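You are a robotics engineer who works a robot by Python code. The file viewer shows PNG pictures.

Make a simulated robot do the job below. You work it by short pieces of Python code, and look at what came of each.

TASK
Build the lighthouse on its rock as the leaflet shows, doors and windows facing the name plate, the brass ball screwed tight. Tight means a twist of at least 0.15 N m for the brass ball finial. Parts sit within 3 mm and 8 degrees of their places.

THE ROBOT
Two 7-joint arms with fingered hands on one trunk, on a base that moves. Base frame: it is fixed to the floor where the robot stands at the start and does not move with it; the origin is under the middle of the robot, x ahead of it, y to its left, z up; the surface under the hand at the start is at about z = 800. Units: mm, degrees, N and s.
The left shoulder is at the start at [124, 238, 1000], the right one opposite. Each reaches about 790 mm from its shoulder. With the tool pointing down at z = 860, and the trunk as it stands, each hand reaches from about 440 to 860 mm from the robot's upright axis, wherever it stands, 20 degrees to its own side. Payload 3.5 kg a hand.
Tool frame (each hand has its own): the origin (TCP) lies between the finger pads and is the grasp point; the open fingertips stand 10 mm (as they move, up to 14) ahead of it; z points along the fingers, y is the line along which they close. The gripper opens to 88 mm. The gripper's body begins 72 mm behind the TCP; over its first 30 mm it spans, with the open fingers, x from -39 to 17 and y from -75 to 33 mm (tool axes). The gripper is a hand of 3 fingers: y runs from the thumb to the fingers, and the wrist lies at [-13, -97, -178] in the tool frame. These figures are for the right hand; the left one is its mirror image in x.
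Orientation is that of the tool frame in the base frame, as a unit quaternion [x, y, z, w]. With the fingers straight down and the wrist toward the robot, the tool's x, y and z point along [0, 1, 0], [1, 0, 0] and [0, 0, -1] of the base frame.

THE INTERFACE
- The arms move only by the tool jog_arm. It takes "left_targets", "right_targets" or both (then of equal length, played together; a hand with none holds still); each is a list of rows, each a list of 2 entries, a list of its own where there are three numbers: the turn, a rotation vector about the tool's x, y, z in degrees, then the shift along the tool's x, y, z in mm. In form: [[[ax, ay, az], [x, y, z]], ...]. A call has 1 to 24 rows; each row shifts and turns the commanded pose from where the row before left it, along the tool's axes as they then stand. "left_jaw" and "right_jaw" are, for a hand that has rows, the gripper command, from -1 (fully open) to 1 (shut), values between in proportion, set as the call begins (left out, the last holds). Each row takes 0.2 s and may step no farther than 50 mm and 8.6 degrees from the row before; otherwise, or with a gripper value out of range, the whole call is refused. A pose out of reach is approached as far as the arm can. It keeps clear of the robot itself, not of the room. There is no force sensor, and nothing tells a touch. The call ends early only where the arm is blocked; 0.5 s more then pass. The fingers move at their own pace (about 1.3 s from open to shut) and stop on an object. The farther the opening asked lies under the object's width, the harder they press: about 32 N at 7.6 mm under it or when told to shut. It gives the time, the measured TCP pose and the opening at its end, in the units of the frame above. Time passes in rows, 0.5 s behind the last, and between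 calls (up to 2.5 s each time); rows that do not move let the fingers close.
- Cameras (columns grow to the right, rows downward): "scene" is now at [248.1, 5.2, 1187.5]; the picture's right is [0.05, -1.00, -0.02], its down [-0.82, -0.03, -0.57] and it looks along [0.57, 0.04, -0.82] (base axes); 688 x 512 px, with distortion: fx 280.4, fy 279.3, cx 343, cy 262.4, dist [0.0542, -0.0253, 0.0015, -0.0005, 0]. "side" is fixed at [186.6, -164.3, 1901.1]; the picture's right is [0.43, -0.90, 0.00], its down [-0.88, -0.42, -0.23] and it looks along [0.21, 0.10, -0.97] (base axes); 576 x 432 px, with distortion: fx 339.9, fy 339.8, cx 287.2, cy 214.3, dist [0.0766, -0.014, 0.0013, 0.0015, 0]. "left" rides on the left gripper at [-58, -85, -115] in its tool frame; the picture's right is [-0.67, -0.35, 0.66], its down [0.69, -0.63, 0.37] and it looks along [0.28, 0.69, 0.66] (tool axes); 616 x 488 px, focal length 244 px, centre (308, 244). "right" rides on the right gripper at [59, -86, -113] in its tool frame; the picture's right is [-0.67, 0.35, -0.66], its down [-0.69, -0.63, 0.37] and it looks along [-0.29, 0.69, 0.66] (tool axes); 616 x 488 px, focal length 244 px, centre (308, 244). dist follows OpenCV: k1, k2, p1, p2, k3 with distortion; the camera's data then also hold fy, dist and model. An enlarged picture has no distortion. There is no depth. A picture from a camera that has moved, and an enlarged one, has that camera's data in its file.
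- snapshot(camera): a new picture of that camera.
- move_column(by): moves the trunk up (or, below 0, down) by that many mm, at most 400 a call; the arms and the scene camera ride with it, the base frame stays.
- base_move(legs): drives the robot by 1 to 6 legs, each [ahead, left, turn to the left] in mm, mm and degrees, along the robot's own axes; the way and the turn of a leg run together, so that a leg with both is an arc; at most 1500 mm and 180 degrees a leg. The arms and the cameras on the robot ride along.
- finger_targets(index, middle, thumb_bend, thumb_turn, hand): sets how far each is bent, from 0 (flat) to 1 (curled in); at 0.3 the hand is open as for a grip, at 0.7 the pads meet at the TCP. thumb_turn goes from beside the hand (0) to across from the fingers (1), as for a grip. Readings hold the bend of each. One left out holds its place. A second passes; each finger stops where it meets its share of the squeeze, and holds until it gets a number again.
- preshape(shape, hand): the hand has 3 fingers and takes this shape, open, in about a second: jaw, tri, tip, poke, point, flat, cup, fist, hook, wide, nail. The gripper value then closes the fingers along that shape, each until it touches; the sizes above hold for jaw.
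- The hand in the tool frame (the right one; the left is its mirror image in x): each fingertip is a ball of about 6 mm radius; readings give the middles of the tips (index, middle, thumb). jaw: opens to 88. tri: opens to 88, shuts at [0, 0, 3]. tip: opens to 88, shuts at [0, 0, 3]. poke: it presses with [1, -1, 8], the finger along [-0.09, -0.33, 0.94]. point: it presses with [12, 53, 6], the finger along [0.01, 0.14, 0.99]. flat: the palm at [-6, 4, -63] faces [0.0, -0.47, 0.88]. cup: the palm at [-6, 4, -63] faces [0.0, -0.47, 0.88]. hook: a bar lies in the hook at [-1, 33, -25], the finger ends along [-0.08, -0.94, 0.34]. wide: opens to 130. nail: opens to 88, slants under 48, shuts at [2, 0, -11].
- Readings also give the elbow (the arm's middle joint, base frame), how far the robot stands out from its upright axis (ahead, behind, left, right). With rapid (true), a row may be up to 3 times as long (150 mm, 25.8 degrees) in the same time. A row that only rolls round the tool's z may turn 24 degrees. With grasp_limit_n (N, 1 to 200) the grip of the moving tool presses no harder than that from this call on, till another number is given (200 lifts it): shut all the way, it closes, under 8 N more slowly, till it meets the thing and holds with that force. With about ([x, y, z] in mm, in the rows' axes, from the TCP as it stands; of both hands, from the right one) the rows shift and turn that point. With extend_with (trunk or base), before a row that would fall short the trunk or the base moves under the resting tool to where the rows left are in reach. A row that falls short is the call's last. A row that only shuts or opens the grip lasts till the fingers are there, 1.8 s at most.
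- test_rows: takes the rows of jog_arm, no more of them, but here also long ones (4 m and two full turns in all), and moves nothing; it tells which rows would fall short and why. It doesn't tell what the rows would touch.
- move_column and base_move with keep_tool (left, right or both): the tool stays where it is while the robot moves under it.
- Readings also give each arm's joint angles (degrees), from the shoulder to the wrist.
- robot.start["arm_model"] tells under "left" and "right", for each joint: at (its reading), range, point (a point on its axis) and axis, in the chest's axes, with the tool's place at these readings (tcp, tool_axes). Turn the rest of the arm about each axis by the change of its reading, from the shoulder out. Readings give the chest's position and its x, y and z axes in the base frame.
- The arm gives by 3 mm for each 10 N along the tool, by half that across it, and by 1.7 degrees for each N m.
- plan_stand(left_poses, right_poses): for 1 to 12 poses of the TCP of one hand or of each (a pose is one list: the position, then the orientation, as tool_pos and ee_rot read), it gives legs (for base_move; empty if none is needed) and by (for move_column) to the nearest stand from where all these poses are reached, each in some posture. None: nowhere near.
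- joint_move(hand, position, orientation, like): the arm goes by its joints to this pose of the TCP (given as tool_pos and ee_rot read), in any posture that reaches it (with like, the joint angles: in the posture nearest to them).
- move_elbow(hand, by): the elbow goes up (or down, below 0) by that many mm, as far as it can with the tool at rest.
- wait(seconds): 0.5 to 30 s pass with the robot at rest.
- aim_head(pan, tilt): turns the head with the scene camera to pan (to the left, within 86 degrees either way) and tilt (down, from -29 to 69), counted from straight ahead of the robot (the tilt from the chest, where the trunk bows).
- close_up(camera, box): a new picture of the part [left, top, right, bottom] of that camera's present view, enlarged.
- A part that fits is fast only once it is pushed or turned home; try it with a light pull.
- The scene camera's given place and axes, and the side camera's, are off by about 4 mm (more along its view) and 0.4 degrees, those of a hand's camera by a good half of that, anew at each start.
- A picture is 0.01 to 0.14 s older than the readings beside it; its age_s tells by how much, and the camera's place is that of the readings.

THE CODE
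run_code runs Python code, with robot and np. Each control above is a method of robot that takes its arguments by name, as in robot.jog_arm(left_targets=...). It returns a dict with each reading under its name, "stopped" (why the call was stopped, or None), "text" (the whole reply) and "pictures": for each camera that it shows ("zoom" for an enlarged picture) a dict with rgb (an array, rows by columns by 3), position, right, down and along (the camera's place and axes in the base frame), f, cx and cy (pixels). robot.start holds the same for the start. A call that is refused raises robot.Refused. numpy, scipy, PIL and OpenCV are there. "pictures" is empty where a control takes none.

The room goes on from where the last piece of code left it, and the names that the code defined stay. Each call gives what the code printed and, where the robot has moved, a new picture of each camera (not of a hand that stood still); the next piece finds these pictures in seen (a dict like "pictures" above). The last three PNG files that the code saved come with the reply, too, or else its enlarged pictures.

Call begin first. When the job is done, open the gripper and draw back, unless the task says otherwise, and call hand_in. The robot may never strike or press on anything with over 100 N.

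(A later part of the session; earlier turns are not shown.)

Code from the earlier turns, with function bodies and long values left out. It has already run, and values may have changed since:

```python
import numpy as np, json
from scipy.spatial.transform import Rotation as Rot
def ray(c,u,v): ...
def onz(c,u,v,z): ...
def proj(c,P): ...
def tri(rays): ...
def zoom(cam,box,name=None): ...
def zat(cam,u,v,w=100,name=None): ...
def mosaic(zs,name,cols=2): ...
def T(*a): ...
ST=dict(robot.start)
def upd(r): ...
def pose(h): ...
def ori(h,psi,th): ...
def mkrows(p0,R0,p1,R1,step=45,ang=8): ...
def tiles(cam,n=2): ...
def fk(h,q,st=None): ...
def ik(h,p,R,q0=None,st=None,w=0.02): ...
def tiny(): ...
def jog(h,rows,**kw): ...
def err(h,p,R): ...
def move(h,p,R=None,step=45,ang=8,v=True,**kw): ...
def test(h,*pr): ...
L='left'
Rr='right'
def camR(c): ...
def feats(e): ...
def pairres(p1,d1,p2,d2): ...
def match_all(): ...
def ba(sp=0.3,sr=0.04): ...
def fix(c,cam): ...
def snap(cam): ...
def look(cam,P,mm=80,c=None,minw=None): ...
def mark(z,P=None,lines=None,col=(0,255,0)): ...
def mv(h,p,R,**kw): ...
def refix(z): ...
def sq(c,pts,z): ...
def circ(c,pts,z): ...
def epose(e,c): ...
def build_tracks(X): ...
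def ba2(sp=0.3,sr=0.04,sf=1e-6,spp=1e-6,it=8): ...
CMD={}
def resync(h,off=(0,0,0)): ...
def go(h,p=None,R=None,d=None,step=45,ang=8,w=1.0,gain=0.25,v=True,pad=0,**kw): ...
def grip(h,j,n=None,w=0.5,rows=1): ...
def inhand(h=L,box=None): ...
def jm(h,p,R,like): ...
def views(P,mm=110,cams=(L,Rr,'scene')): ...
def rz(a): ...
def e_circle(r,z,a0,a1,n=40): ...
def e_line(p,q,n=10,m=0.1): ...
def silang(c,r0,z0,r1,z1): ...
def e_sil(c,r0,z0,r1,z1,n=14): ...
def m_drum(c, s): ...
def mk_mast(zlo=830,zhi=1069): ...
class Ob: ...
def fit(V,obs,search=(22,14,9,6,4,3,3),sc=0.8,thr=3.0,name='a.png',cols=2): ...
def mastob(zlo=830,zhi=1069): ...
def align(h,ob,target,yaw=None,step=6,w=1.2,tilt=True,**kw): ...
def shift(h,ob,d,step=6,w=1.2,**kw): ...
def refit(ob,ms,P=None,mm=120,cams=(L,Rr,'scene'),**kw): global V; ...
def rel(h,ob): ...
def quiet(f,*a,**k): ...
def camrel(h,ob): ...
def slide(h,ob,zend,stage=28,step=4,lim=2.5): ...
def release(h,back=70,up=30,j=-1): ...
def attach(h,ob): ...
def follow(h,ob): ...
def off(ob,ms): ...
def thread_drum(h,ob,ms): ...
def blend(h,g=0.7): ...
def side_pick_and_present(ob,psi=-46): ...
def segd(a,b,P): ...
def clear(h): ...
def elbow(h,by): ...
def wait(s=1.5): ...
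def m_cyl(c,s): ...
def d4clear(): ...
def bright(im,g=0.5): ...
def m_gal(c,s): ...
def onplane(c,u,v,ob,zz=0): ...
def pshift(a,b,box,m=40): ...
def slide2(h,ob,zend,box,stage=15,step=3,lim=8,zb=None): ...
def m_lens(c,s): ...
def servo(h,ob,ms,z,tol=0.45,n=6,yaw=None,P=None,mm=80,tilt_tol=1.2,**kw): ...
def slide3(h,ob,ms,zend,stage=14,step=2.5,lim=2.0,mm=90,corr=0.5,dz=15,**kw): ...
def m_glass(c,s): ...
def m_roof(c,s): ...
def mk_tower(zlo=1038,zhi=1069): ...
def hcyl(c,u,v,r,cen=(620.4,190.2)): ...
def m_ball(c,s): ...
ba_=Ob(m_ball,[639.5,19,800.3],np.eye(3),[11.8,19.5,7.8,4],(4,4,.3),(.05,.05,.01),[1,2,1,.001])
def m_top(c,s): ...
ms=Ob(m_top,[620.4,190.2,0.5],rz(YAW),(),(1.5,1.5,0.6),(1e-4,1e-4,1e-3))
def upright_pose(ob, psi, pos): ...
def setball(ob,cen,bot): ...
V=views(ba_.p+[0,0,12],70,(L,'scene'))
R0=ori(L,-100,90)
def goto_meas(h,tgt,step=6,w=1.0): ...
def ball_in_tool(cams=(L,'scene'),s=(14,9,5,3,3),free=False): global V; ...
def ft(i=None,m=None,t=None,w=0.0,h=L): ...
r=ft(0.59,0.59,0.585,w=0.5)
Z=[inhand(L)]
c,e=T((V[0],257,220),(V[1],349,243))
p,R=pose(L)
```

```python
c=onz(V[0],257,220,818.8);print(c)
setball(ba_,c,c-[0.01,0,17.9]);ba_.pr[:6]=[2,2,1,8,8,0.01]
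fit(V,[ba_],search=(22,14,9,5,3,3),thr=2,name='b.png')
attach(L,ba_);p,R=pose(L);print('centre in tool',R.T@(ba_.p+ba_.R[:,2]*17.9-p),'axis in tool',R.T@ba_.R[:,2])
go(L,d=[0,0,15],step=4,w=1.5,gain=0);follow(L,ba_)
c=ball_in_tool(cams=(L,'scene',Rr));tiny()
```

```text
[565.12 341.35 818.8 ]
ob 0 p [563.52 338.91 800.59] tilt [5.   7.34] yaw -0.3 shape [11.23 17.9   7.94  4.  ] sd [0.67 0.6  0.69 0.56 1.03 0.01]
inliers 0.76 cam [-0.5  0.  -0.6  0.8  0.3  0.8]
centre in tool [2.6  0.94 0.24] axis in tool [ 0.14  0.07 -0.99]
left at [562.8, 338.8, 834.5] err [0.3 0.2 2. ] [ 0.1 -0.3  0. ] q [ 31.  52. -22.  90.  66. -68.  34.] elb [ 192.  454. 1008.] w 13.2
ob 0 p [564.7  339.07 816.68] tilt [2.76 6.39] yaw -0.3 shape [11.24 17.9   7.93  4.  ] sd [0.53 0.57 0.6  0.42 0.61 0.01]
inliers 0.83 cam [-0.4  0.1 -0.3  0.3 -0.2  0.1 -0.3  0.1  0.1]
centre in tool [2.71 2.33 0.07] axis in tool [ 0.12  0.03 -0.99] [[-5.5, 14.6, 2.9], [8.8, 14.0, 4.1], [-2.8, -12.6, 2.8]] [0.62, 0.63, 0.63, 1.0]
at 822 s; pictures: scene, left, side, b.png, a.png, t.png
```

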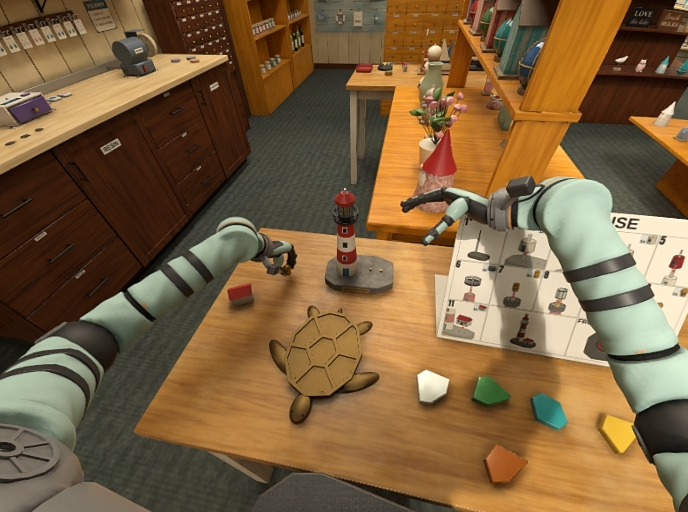

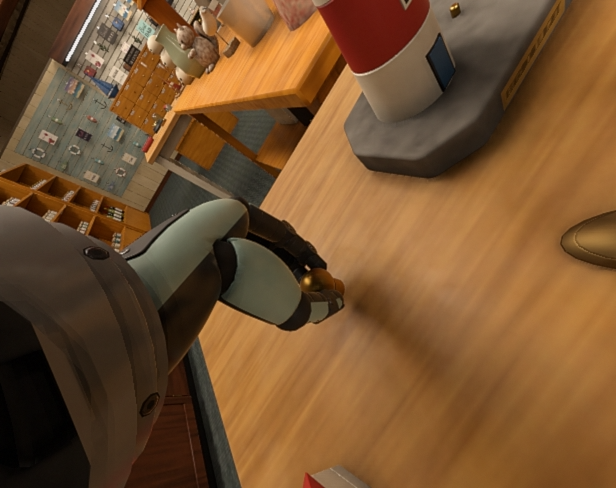

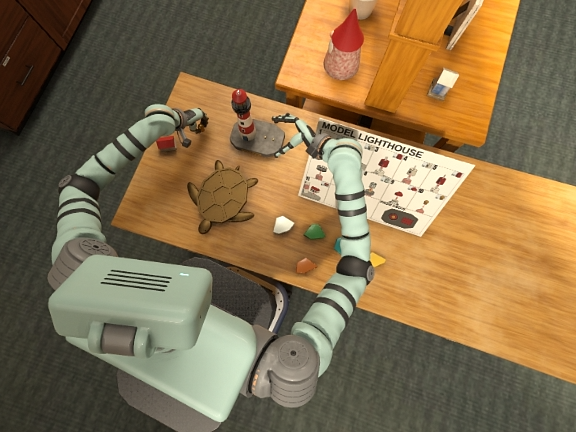

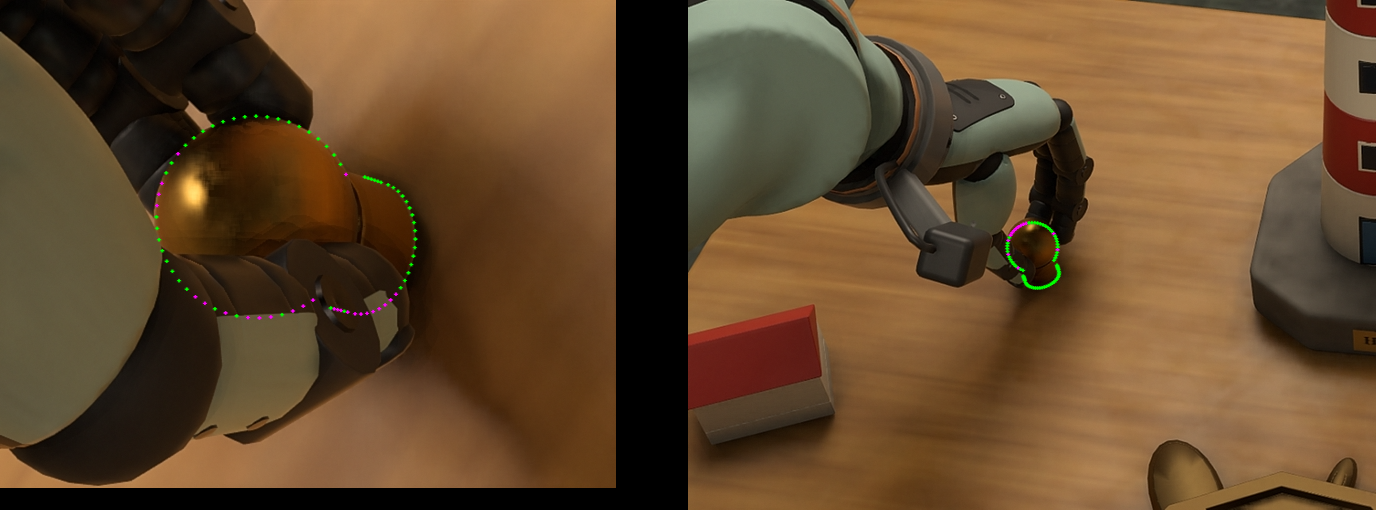

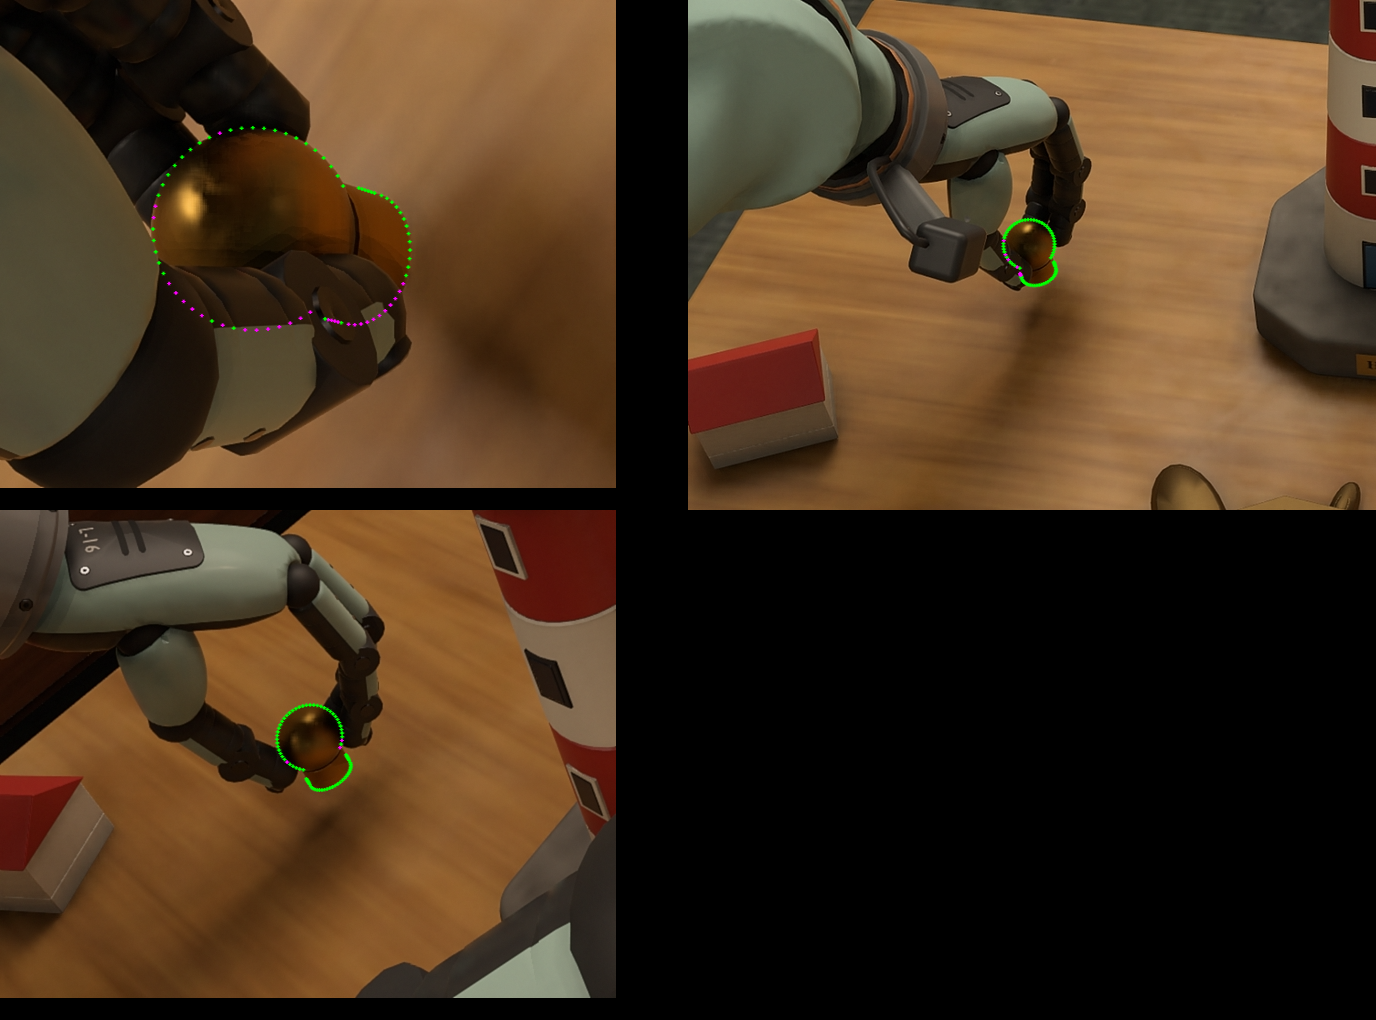

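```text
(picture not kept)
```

```python
for k in range(2):
    wait(6);c=ball_in_tool(cams=(L,'scene',Rr),s=(9,5,3,3))
tiny()
```

```text
ob 0 p [564.82 339.05 816.73] tilt [2.69 6.44] yaw -0.3 shape [11.26 17.9   7.93  4.  ] sd [0.53 0.57 0.6  0.42 0.62 0.01]
inliers 0.81 cam [-0.2  0.1 -0.3  0.4 -0.2  0.1 -0.2  0.2  0.2]
centre in tool [2.73 2.43 0.03] axis in tool [ 0.12  0.03 -0.99] [[-5.5, 14.6, 2.9], [8.8, 14.0, 4.1], [-2.8, -12.6, 2.8]] [0.62, 0.63, 0.63, 1.0]
ob 0 p [564.67 338.97 816.94] tilt [2.48 6.47] yaw -0.3 shape [11.28 17.9   7.93  4.  ] sd [0.53 0.57 0.59 0.41 0.59 0.01]
inliers 0.79 cam [-0.   0.1 -0.5  0.4 -0.2  0.1 -0.3  0.1  0.3]
centre in tool [ 2.61  2.22 -0.19] axis in tool [ 0.12  0.03 -0.99] [[-5.5, 14.6, 2.9], [8.8, 14.0, 4.1], [-2.8, -12.6, 2.8]] [0.62, 0.63, 0.63, 1.0]
at 834 s; pictures: scene, side, a.png, t.png
```

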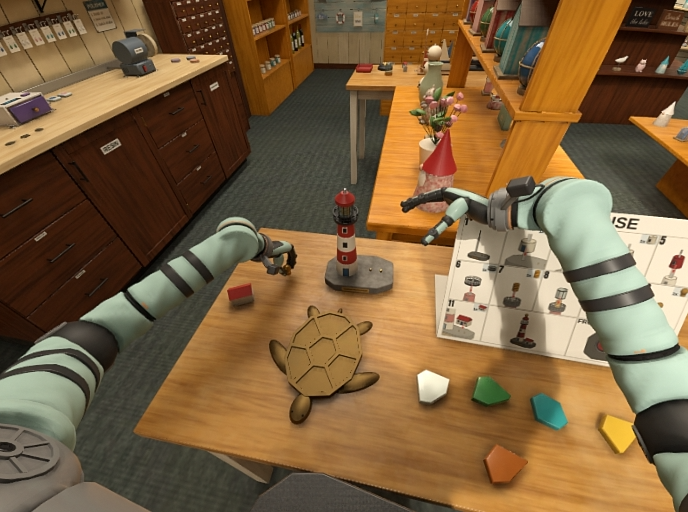

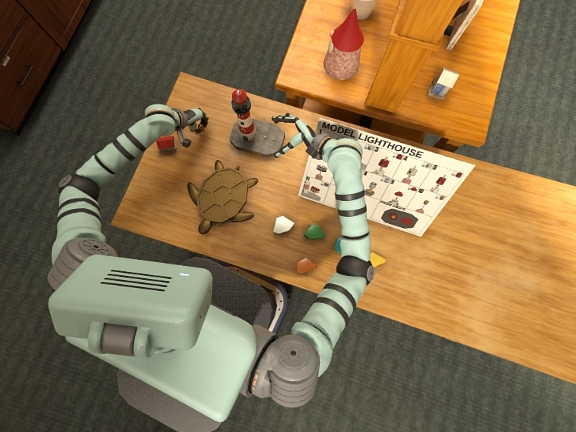

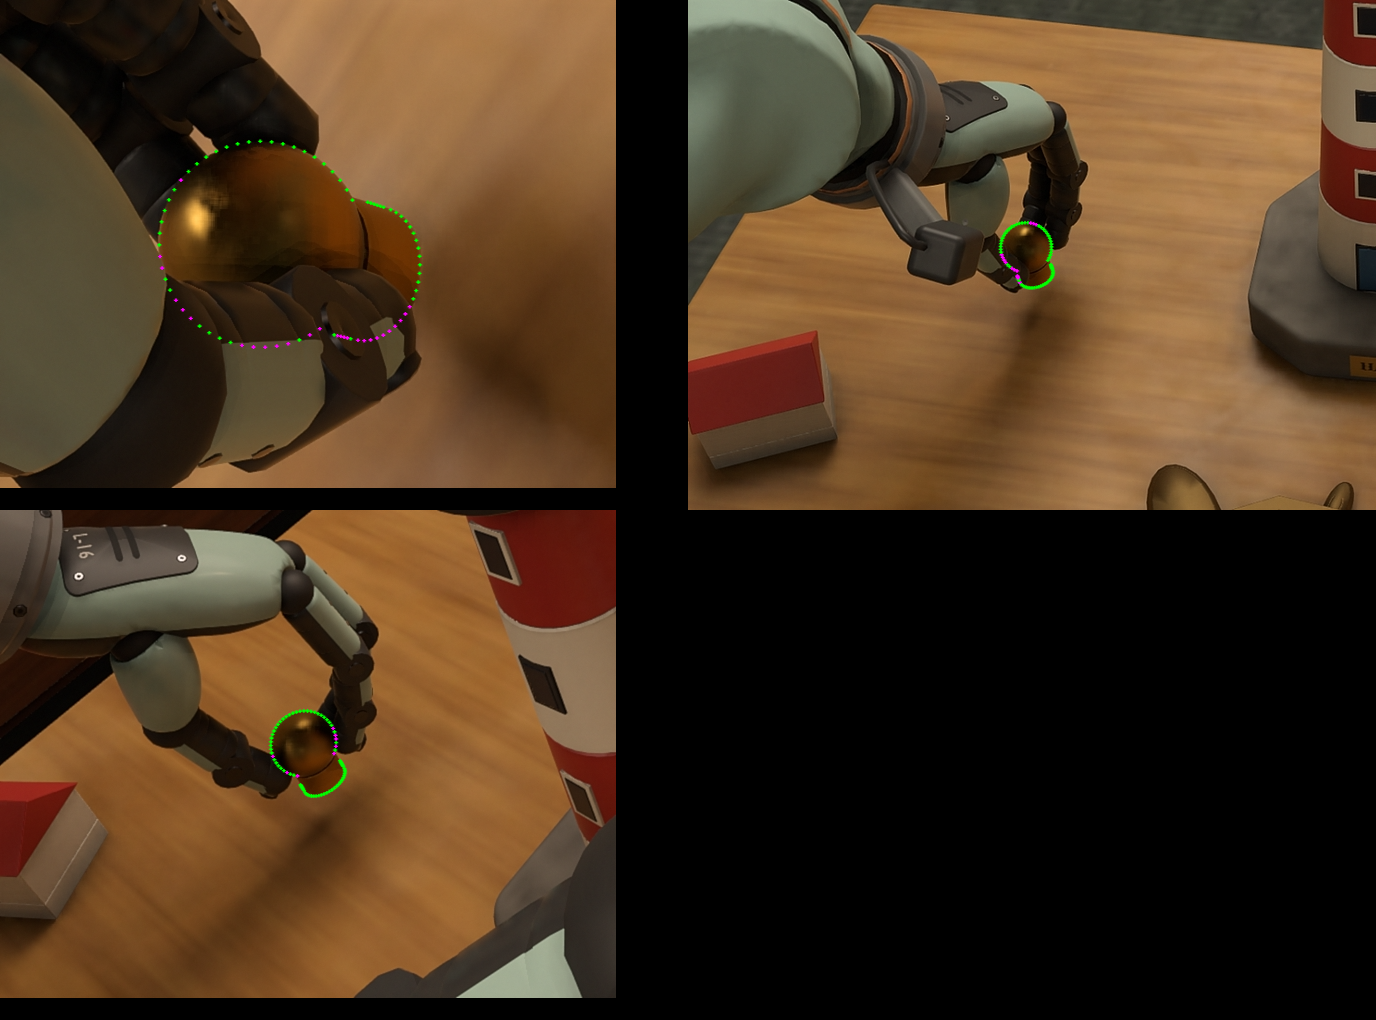

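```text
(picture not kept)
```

```python
attach(L,ba_)
seq=[upright_pose(ba_,-100,[563,339,950]),upright_pose(ba_,-90,[570,325,1092]),upright_pose(ba_,-60,[605,235,1092]),upright_pose(ba_,-25,[621,190.8,1084])]
test(L,*seq,*[upright_pose(ba_,ps,[621,190.8,1067]) for ps in (-25,-60,-100,-140,-170,-185)])
for i,(p,R) in enumerate(seq):
    go(L,p,R,step=22,ang=6,w=0.0 if i<3 else 1.2,gain=0)
follow(L,ba_);clear(L);ba_.pr[:6]=[3,3,3,5,5,0.01]
refit(ba_,ms,P=[621,190,1085],mm=70,search=(22,14,9,6,3,3),thr=2);tiny()
p,R=pose(L);print('centre in tool',R.T@(ba_.p+ba_.R[:,2]*17.9-p),'axis in tool',R.T@ba_.R[:,2],ST['left_fingertips'])
```

```text
every row is in reach
left fingertips at the last pose, as now bent (base frame): [[614.0, 178.0, 1081.0], [628.0, 177.0, 1082.0], [619.0, 205.0, 1082.0]]
left at [561.6, 336.3, 969.6] err [ 1.2 -0.6  2.3] [-0.2 -0.2  0.1] q [ 41.  62. -21. 103.  76. -88.  48.] elb [ 213.  480. 1070.] w 13.1
left at [567.6, 321.1, 1111.6] err [-0.2 -1.3  2.3] [-0.   0.  -0.1] q [  64.   66.  -26.  101.   94. -112.   70.] elb [ 257.  464. 1152.] w 12.7
left at [605.0, 229.2, 1112.0] err [ 0.6 -2.5  2.7] [ 0.4 -0.3 -0.3] q [  85.   49.  -49.   87.   98. -137.  120.] elb [ 336.  373. 1191.] w 12.5
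left at [622.3, 185.1, 1102.6] err [-0.1 -2.6  1.3] [ 0.3 -0.4  0.1] q [ 107.   35.  -83.   57.  123. -140.  154.] elb [ 356.  268. 1261.] w 12.5
  to mast: forearm 207 hand 72 cam 163 leaflet corner 223 wrist [ 586.   88. 1277.]
ob 0 p [ 621.8   188.42 1085.95] tilt [0.58 1.11] yaw 75.0 shape [11.3  17.91  7.94  4.  ] sd [0.49 0.48 0.38 0.51 0.26 0.01]
ob 1 p [620.37 191.52  -0.1 ] tilt [-0.  0.] yaw 10.3 shape [] sd [0.49 0.47 0.39 0.   0.   0.  ]
inliers 0.73 cam [ 0.5 -0.7  1.1 -0.2  0.3  0.2 -0.3  0.3 -0.4]
offset to mast [ 1.43 -3.1 ] top offset [ 1.85 -2.29]
centre in tool [ 1.96  3.23 -0.91] axis in tool [ 0.12  0.06 -0.99] [[-5.5, 14.6, 2.9], [8.7, 13.5, 2.7], [-2.3, -12.5, 2.0]]
at 843 s; pictures: scene, left, side, a.png, t.png
```

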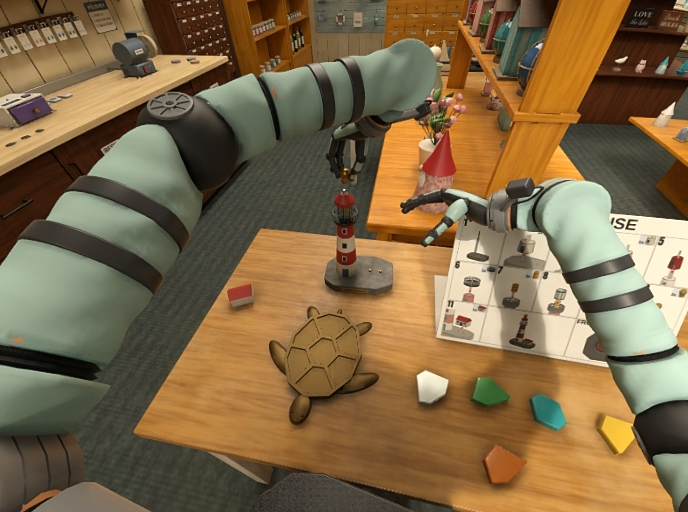

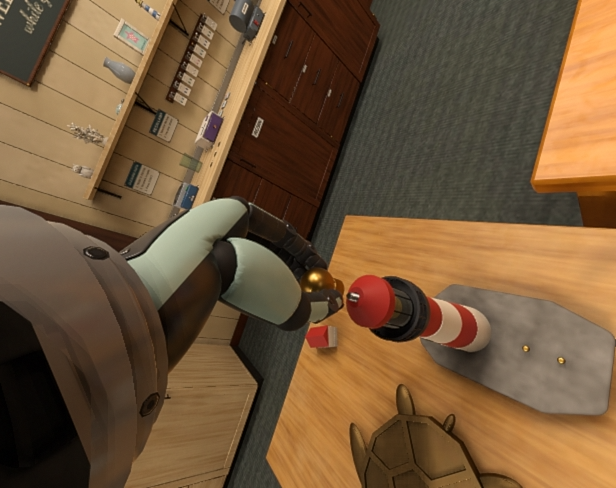

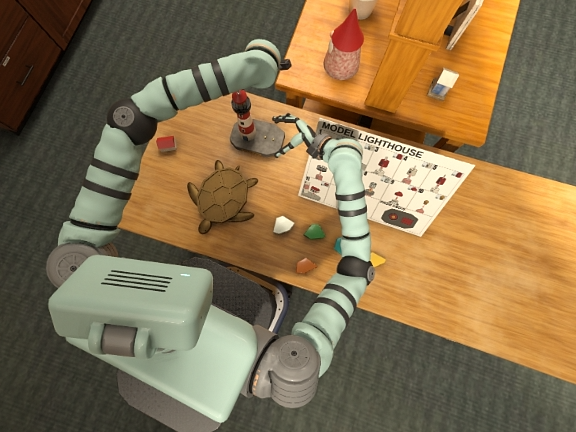

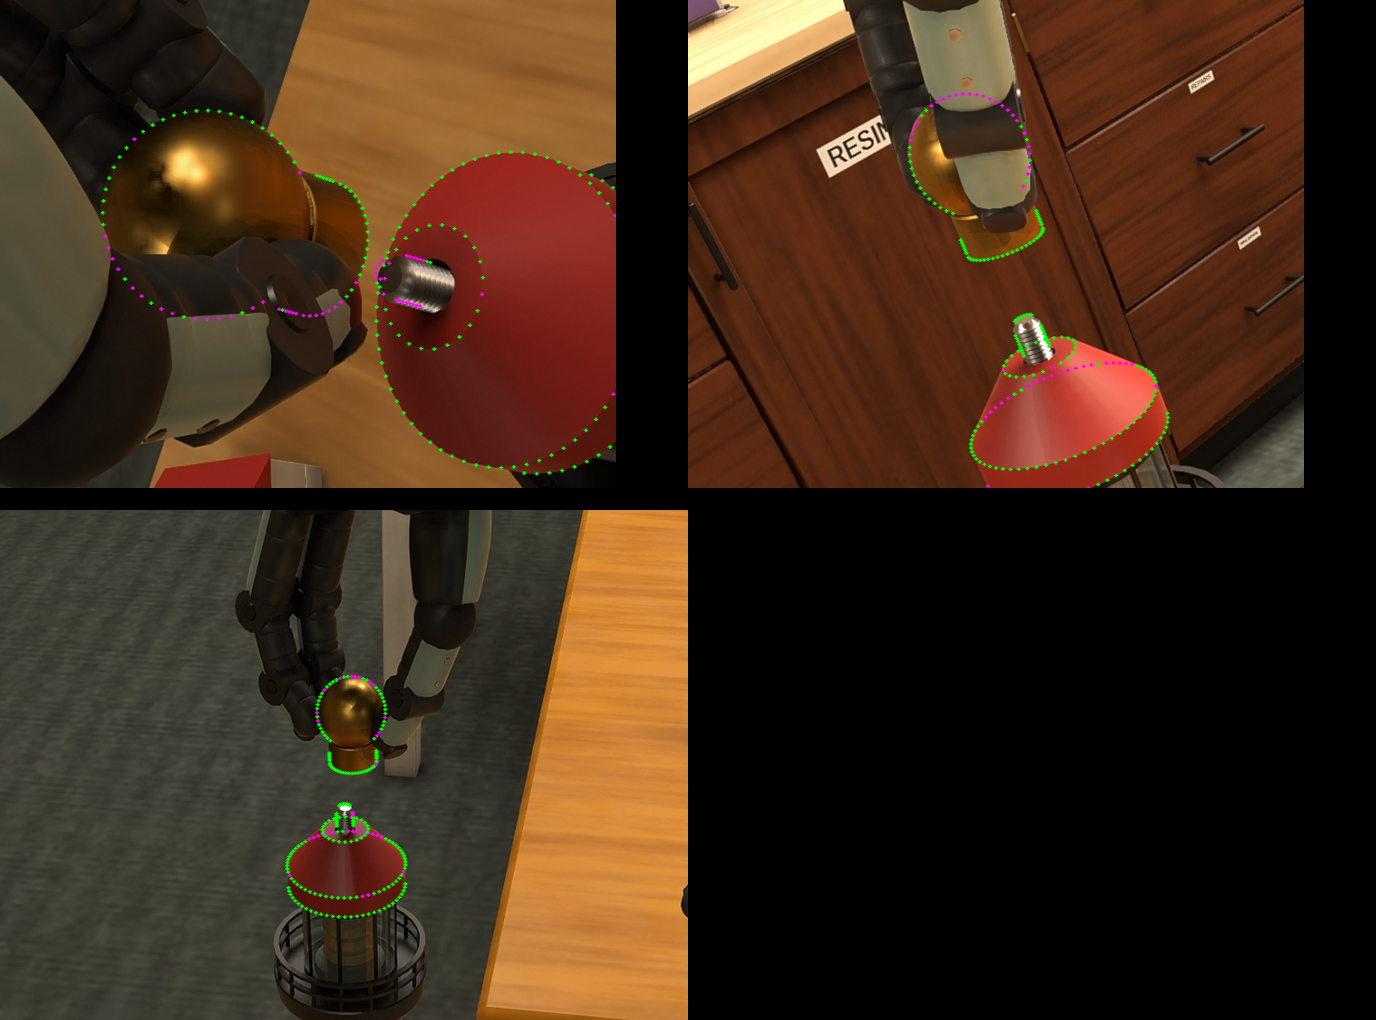

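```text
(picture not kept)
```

```python
servo(L,ba_,ms,1075,tol=0.5,n=4,P=[621,190,1080],mm=70,tilt_tol=1.5)
tiny()
p,R=pose(L);print('centre in tool',R.T@(ba_.p+ba_.R[:,2]*17.9-p),'axis in tool',R.T@ba_.R[:,2],ST['left_fingertips'])
attach(L,ba_)
C0=[CMD[L][0].copy(),CMD[L][1].copy()];AX=ba_.p.copy();print(C0[0],AX,p)
```

```text
servo [-1.06  1.22] z 1074.5 tilt [0.27 1.  ]
servo [-0.45  0.27] z 1075.3 tilt [-0.2  -0.47]
servo [-0.46  0.21] z 1075.2 tilt [-0.2  -0.35]
servo [ 0.5  -0.12] z 1074.5 tilt [-0.17 -0.86]
centre in tool [ 2.81  3.38 -0.73] axis in tool [ 0.12  0.06 -0.99] [[-5.5, 14.6, 2.9], [8.7, 13.5, 2.7], [-2.3, -12.5, 2.0]]
[ 622.2   188.92 1090.23] [ 620.3   190.8  1074.51] [ 621.3  186.4 1091.1]
at 849 s; pictures: scene, left, side, a.png, t.png
```

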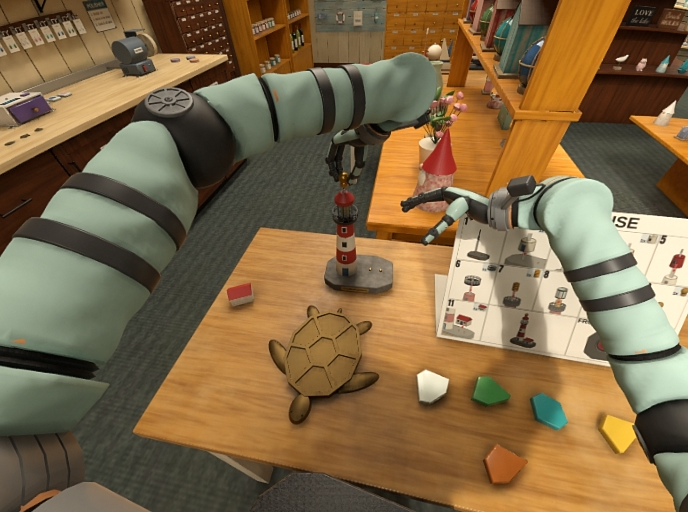

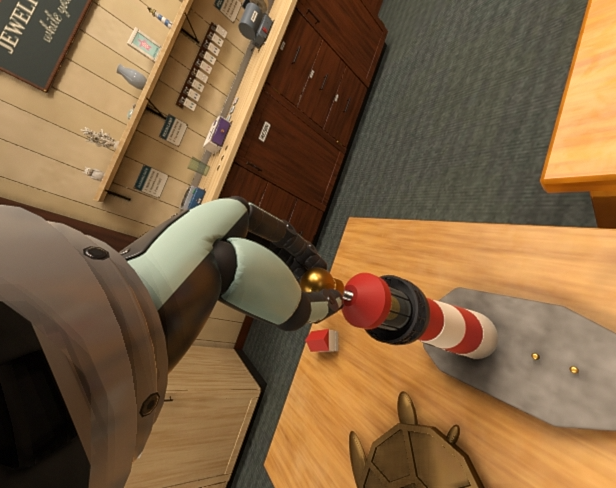

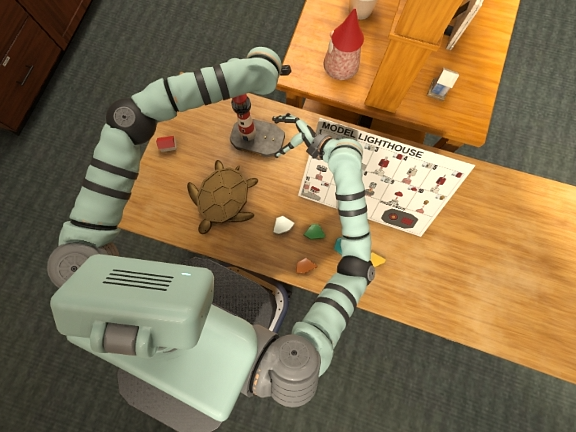

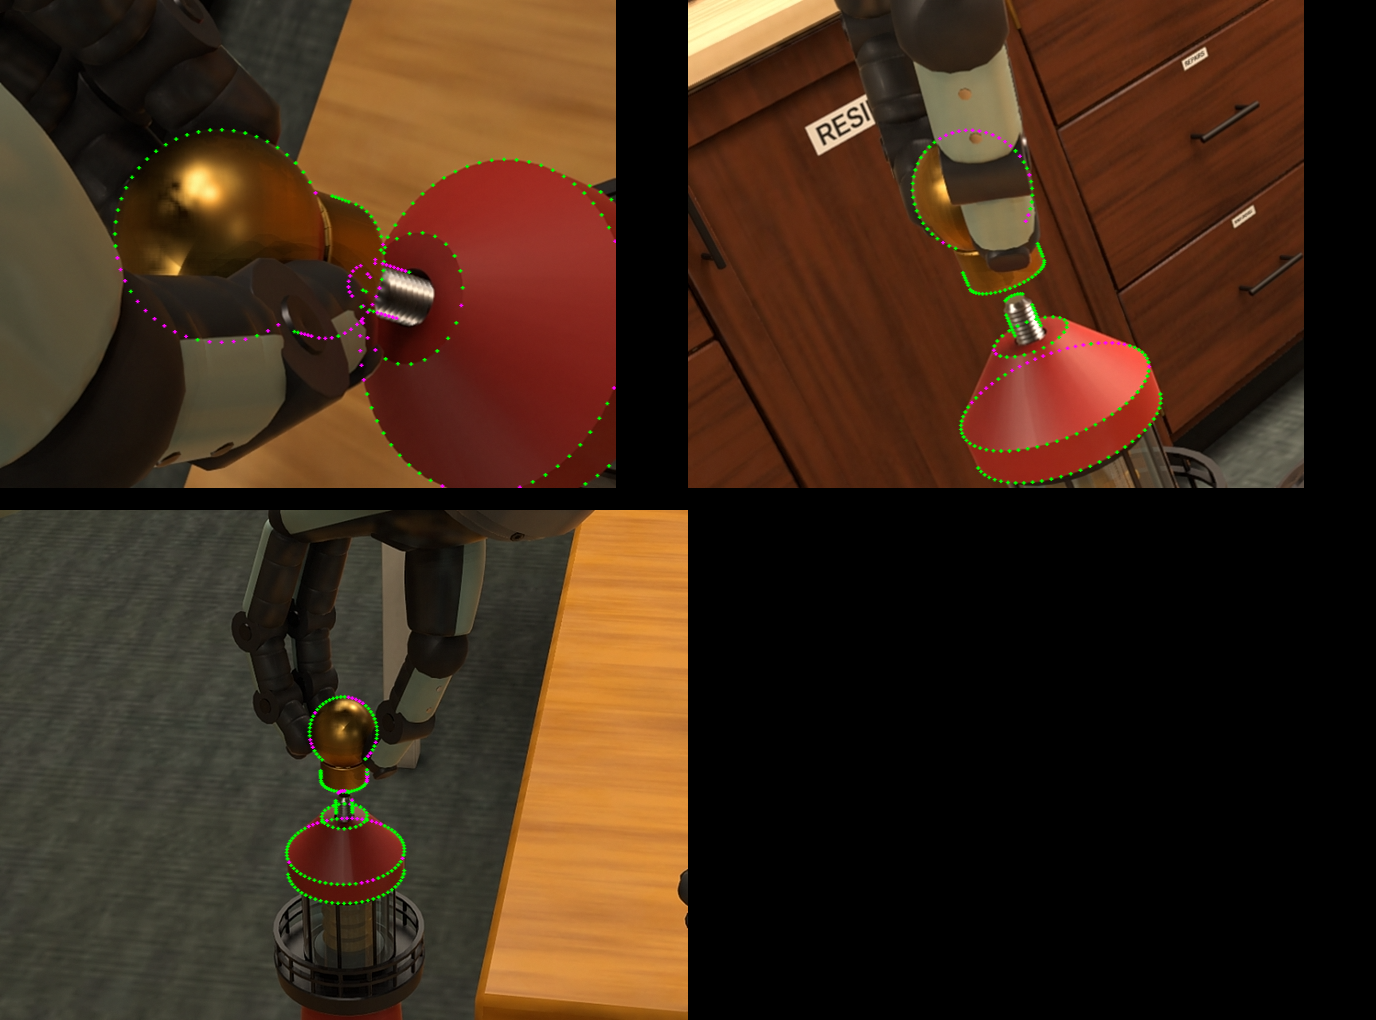

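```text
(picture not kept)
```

```python
hp0=ba_.hp.copy();PIV=C0[0]+C0[1]@hp0
def stroke_pose(a,dz=0,corr=None):
    R=rz(-a)@C0[1];p=PIV-R@hp0+[0,0,dz]
    if corr is not None: p=p-np.array([np.interp(a,corr[:,0],corr[:,k]) for k in (1,2,3)])
    return p,R
tab=[[0,*(ba_.p-ms.p-[0,0,1075]),*ba_.tilt()]]
for a in (32,64,96,128,160):
    quiet(go,L,*stroke_pose(a),step=5,ang=4,w=0.8,gain=0);follow(L,ba_)
    quiet(refit,ba_,ms,P=[621,190,1080],mm=70,search=(14,9,6,3,3),thr=2)
    tab.append([a,*(ba_.p-ms.p-[0,0,1075]),*ba_.tilt()]);print(np.round(tab[-1],1),np.round(ST['left_joint angles']),(pose(L)[0]-CMD[L][0]).round(1))
tab=np.array(tab);tiny()
```

```text
[32.  -0.4 -0.4 -0.8 -0.4 -0.6] [ 100.   47.  -74.   82.  100. -121.  124.] [-1.1 -2.8  1.4]
[64.  -1.6  1.4  0.6  1.6 -5.8] [ 90.  57. -63.  93.  88. -98.  84.] [-1.1 -2.9  3. ]
[96.  -1.5  2.4  0.5 -1.6 -0.1] [ 82.  61. -54.  90.  96. -78.  38.] [-1.6 -0.4  4.1]
[128.   -2.7   3.1   0.2  -1.4   0.5] [ 78.  57. -44.  76. 120. -83.  -8.] [-1.2 -0.8  2.9]
[160.   -1.5   3.9   0.2  -2.3   0. ] [  84.   46.  -41.   50.  144. -111.  -37.] [-0.4 -1.7  2.8]
at 865 s; pictures: scene, left, side, a.png, t.png
```

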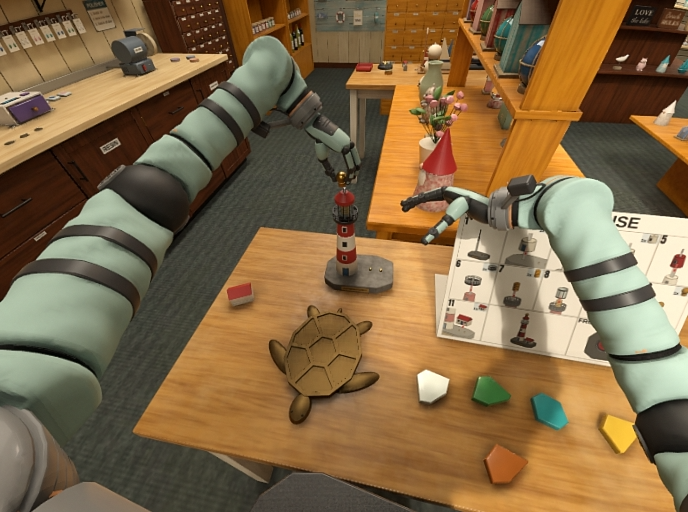

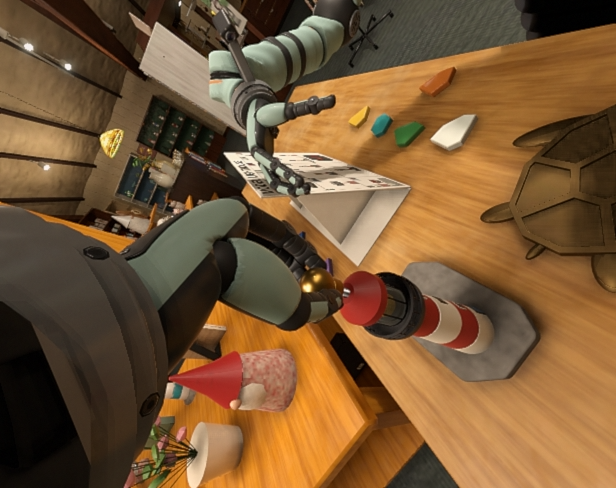

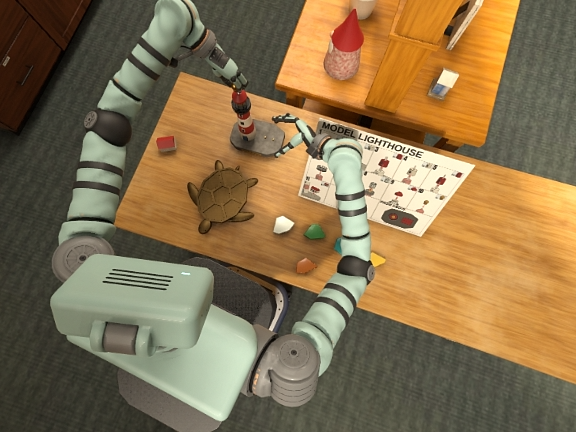

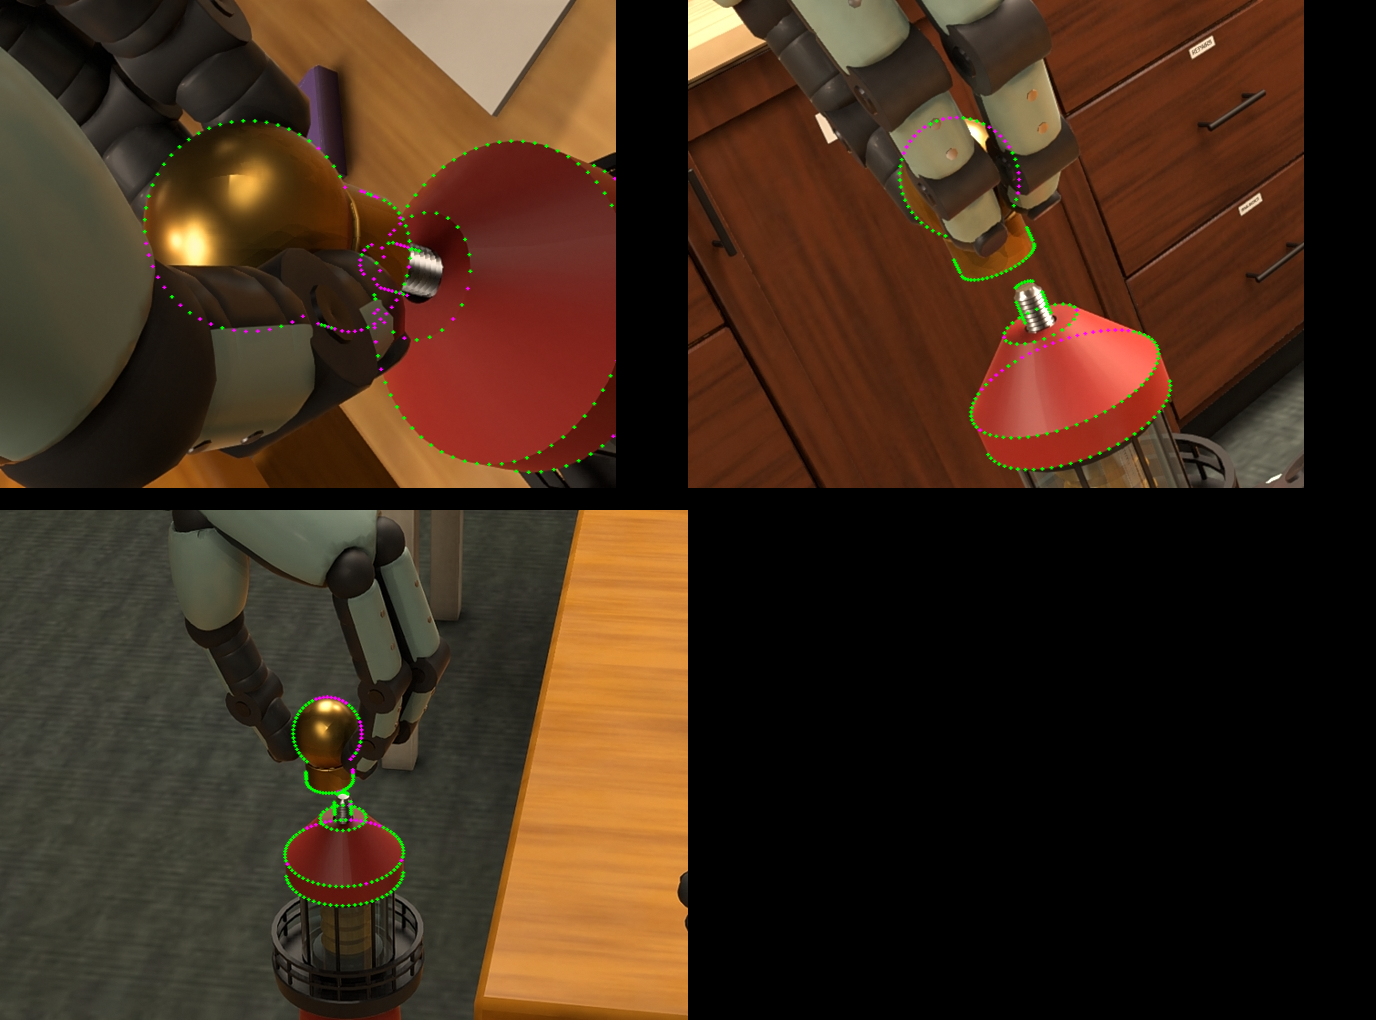

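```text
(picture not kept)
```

```python
corr=tab[:,:4].copy();corr[2,1:3]=[-1.2,1.0]
def path(a0,a1,dz0=0,dz1=None,da=4,fn=None,w=0.8,**kw):
    fn=fn or (lambda a,dz:stroke_pose(a,dz,corr));dz1=dz0 if dz1 is None else dz1
    n=max(1,int(np.ceil(abs(a1-a0)/da)));rows=[];p0,R0=CMD[L]
    for k in range(1,n+1):
        p,R=fn(a0+(a1-a0)*k/n,dz0+(dz1-dz0)*k/n);rows+=mkrows(p0,R0,p,R,45,8.4);p0,R0=p,R
    r=jog(L,rows,**kw)
    if r.get('stopped') or 'short' in r['text']:
        print('!!',r['text'][:300]);resync(L);raise RuntimeError('short')
    CMD[L]=[p0,R0]
    if w: wait(w)
def meas(a,z=1075):
    follow(L,ba_);quiet(refit,ba_,ms,P=[621,190,1078],mm=70,search=(14,9,6,3,3),thr=2)
    t=[a,*(ba_.p-ms.p-[0,0,z]),*ba_.tilt()];print(np.round(t,1),np.round(ST['left_joint angles']),(pose(L)[0]-CMD[L][0]).round(1),'ms',ms.p.round(1));return t
path(160,-4,da=7,w=0);path(-4,0);t2=[meas(0)]
for a in (32,64,96,128,160):
    path(a-32,a);t2.append(meas(a))
t2=np.array(t2);tiny()
```

```text
[ 0.   0.2  0.   1.1  1.7 -1.3] [ 108.   35.  -89.   59.  123. -135.  153.] [-1.  -1.1  1.1] ms [620.9 191.1   0.4]
[32.  -0.5  0.7  2.2  0.9 -1.9] [ 101.   48.  -77.   82.  100. -118.  123.] [ 0.4 -1.6  4. ] ms [620.9 191.1   0.2]
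[64.  -0.6 -0.1 -0.3 -1.5 -3. ] [ 91.  57. -66.  92.  88. -96.  84.] [-0.4 -2.1  2.5] ms [620.5 190.7   0.1]
[96.  -0.6  0.  -0.8 -2.  -1.8] [ 83.  61. -55.  90.  96. -77.  37.] [-1.9 -0.8  1.8] ms [620.9 190.8   0.4]
[128.    0.6   0.1  -0.1  -2.6  -0.8] [ 79.  56. -46.  76. 120. -82.  -9.] [-1.9  0.5  2.1] ms [620.8 190.8   0.4]
[160.    0.9  -0.6  -0.2  -4.3  -0.5] [  85.   45.  -42.   50.  143. -110.  -38.] [-1.4 -1.8  3.3] ms [620.5 190.8   0.4]
at 886 s; pictures: scene, left, side, a.png, t.png
```

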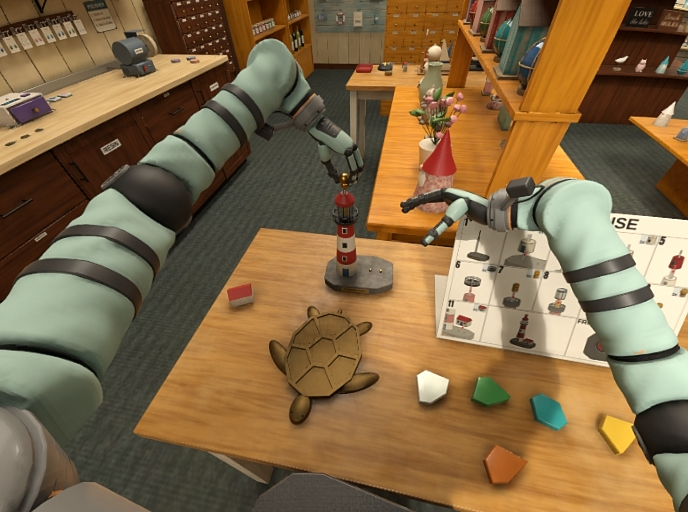

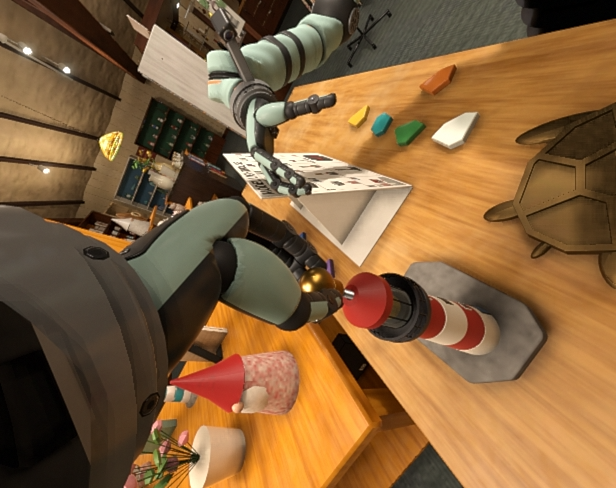

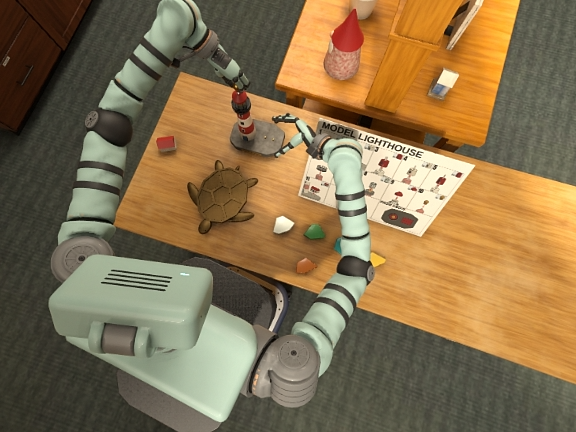

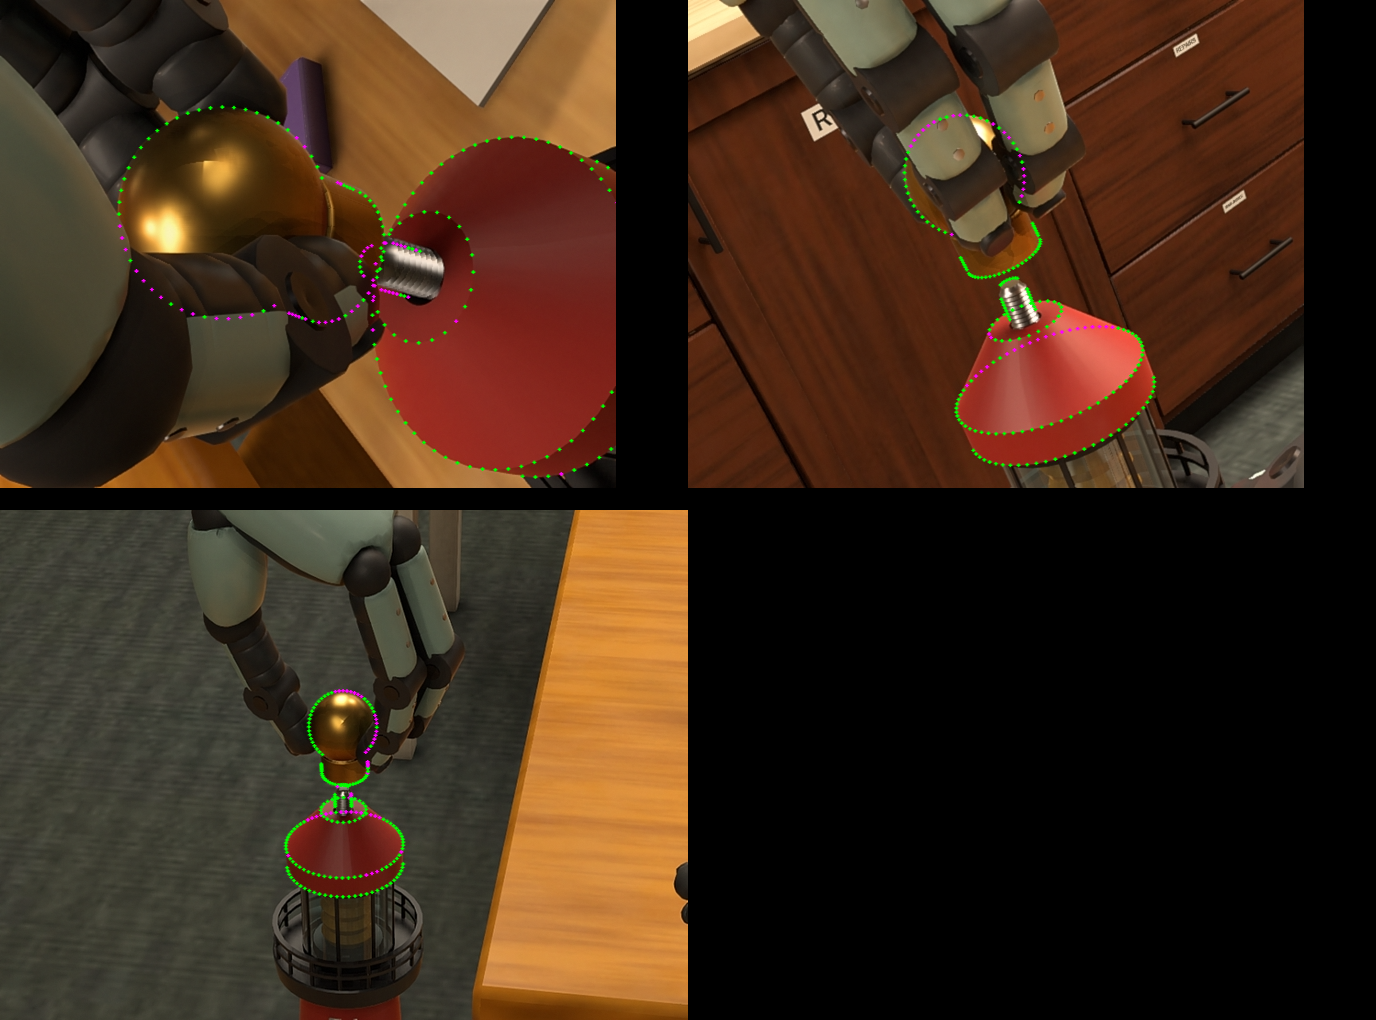

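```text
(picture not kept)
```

```python
corr[:,1:4]+=0.5*t2[:,1:4]
path(160,-4,da=7,w=0);path(-4,0);t=meas(0)
# take out the lean
zz=ba_.R[:,2];ax=np.cross(zz,[0,0,1]);dR=Rot.from_rotvec(ax*1.1).as_matrix();C0[1]=dR@C0[1]
path(0,0,0,-3.0,w=1.0);t=meas(0,1072)
tiny()
```

```text
[ 0.  -0.8 -0.3  0.7  3.1 -0.9] [ 109.   35.  -90.   60.  123. -135.  153.] [-0.9 -2.6  2.9] ms [620.1 190.9   0.5]
[ 0.  -0.1  0.   0.9 -0.5 -0.1] [ 108.   38.  -90.   65.  120. -132.  156.] [-0.4 -1.9  1.8] ms [620.2 191.1   0.5]
at 894 s; pictures: scene, left, side, a.png, t.png
```

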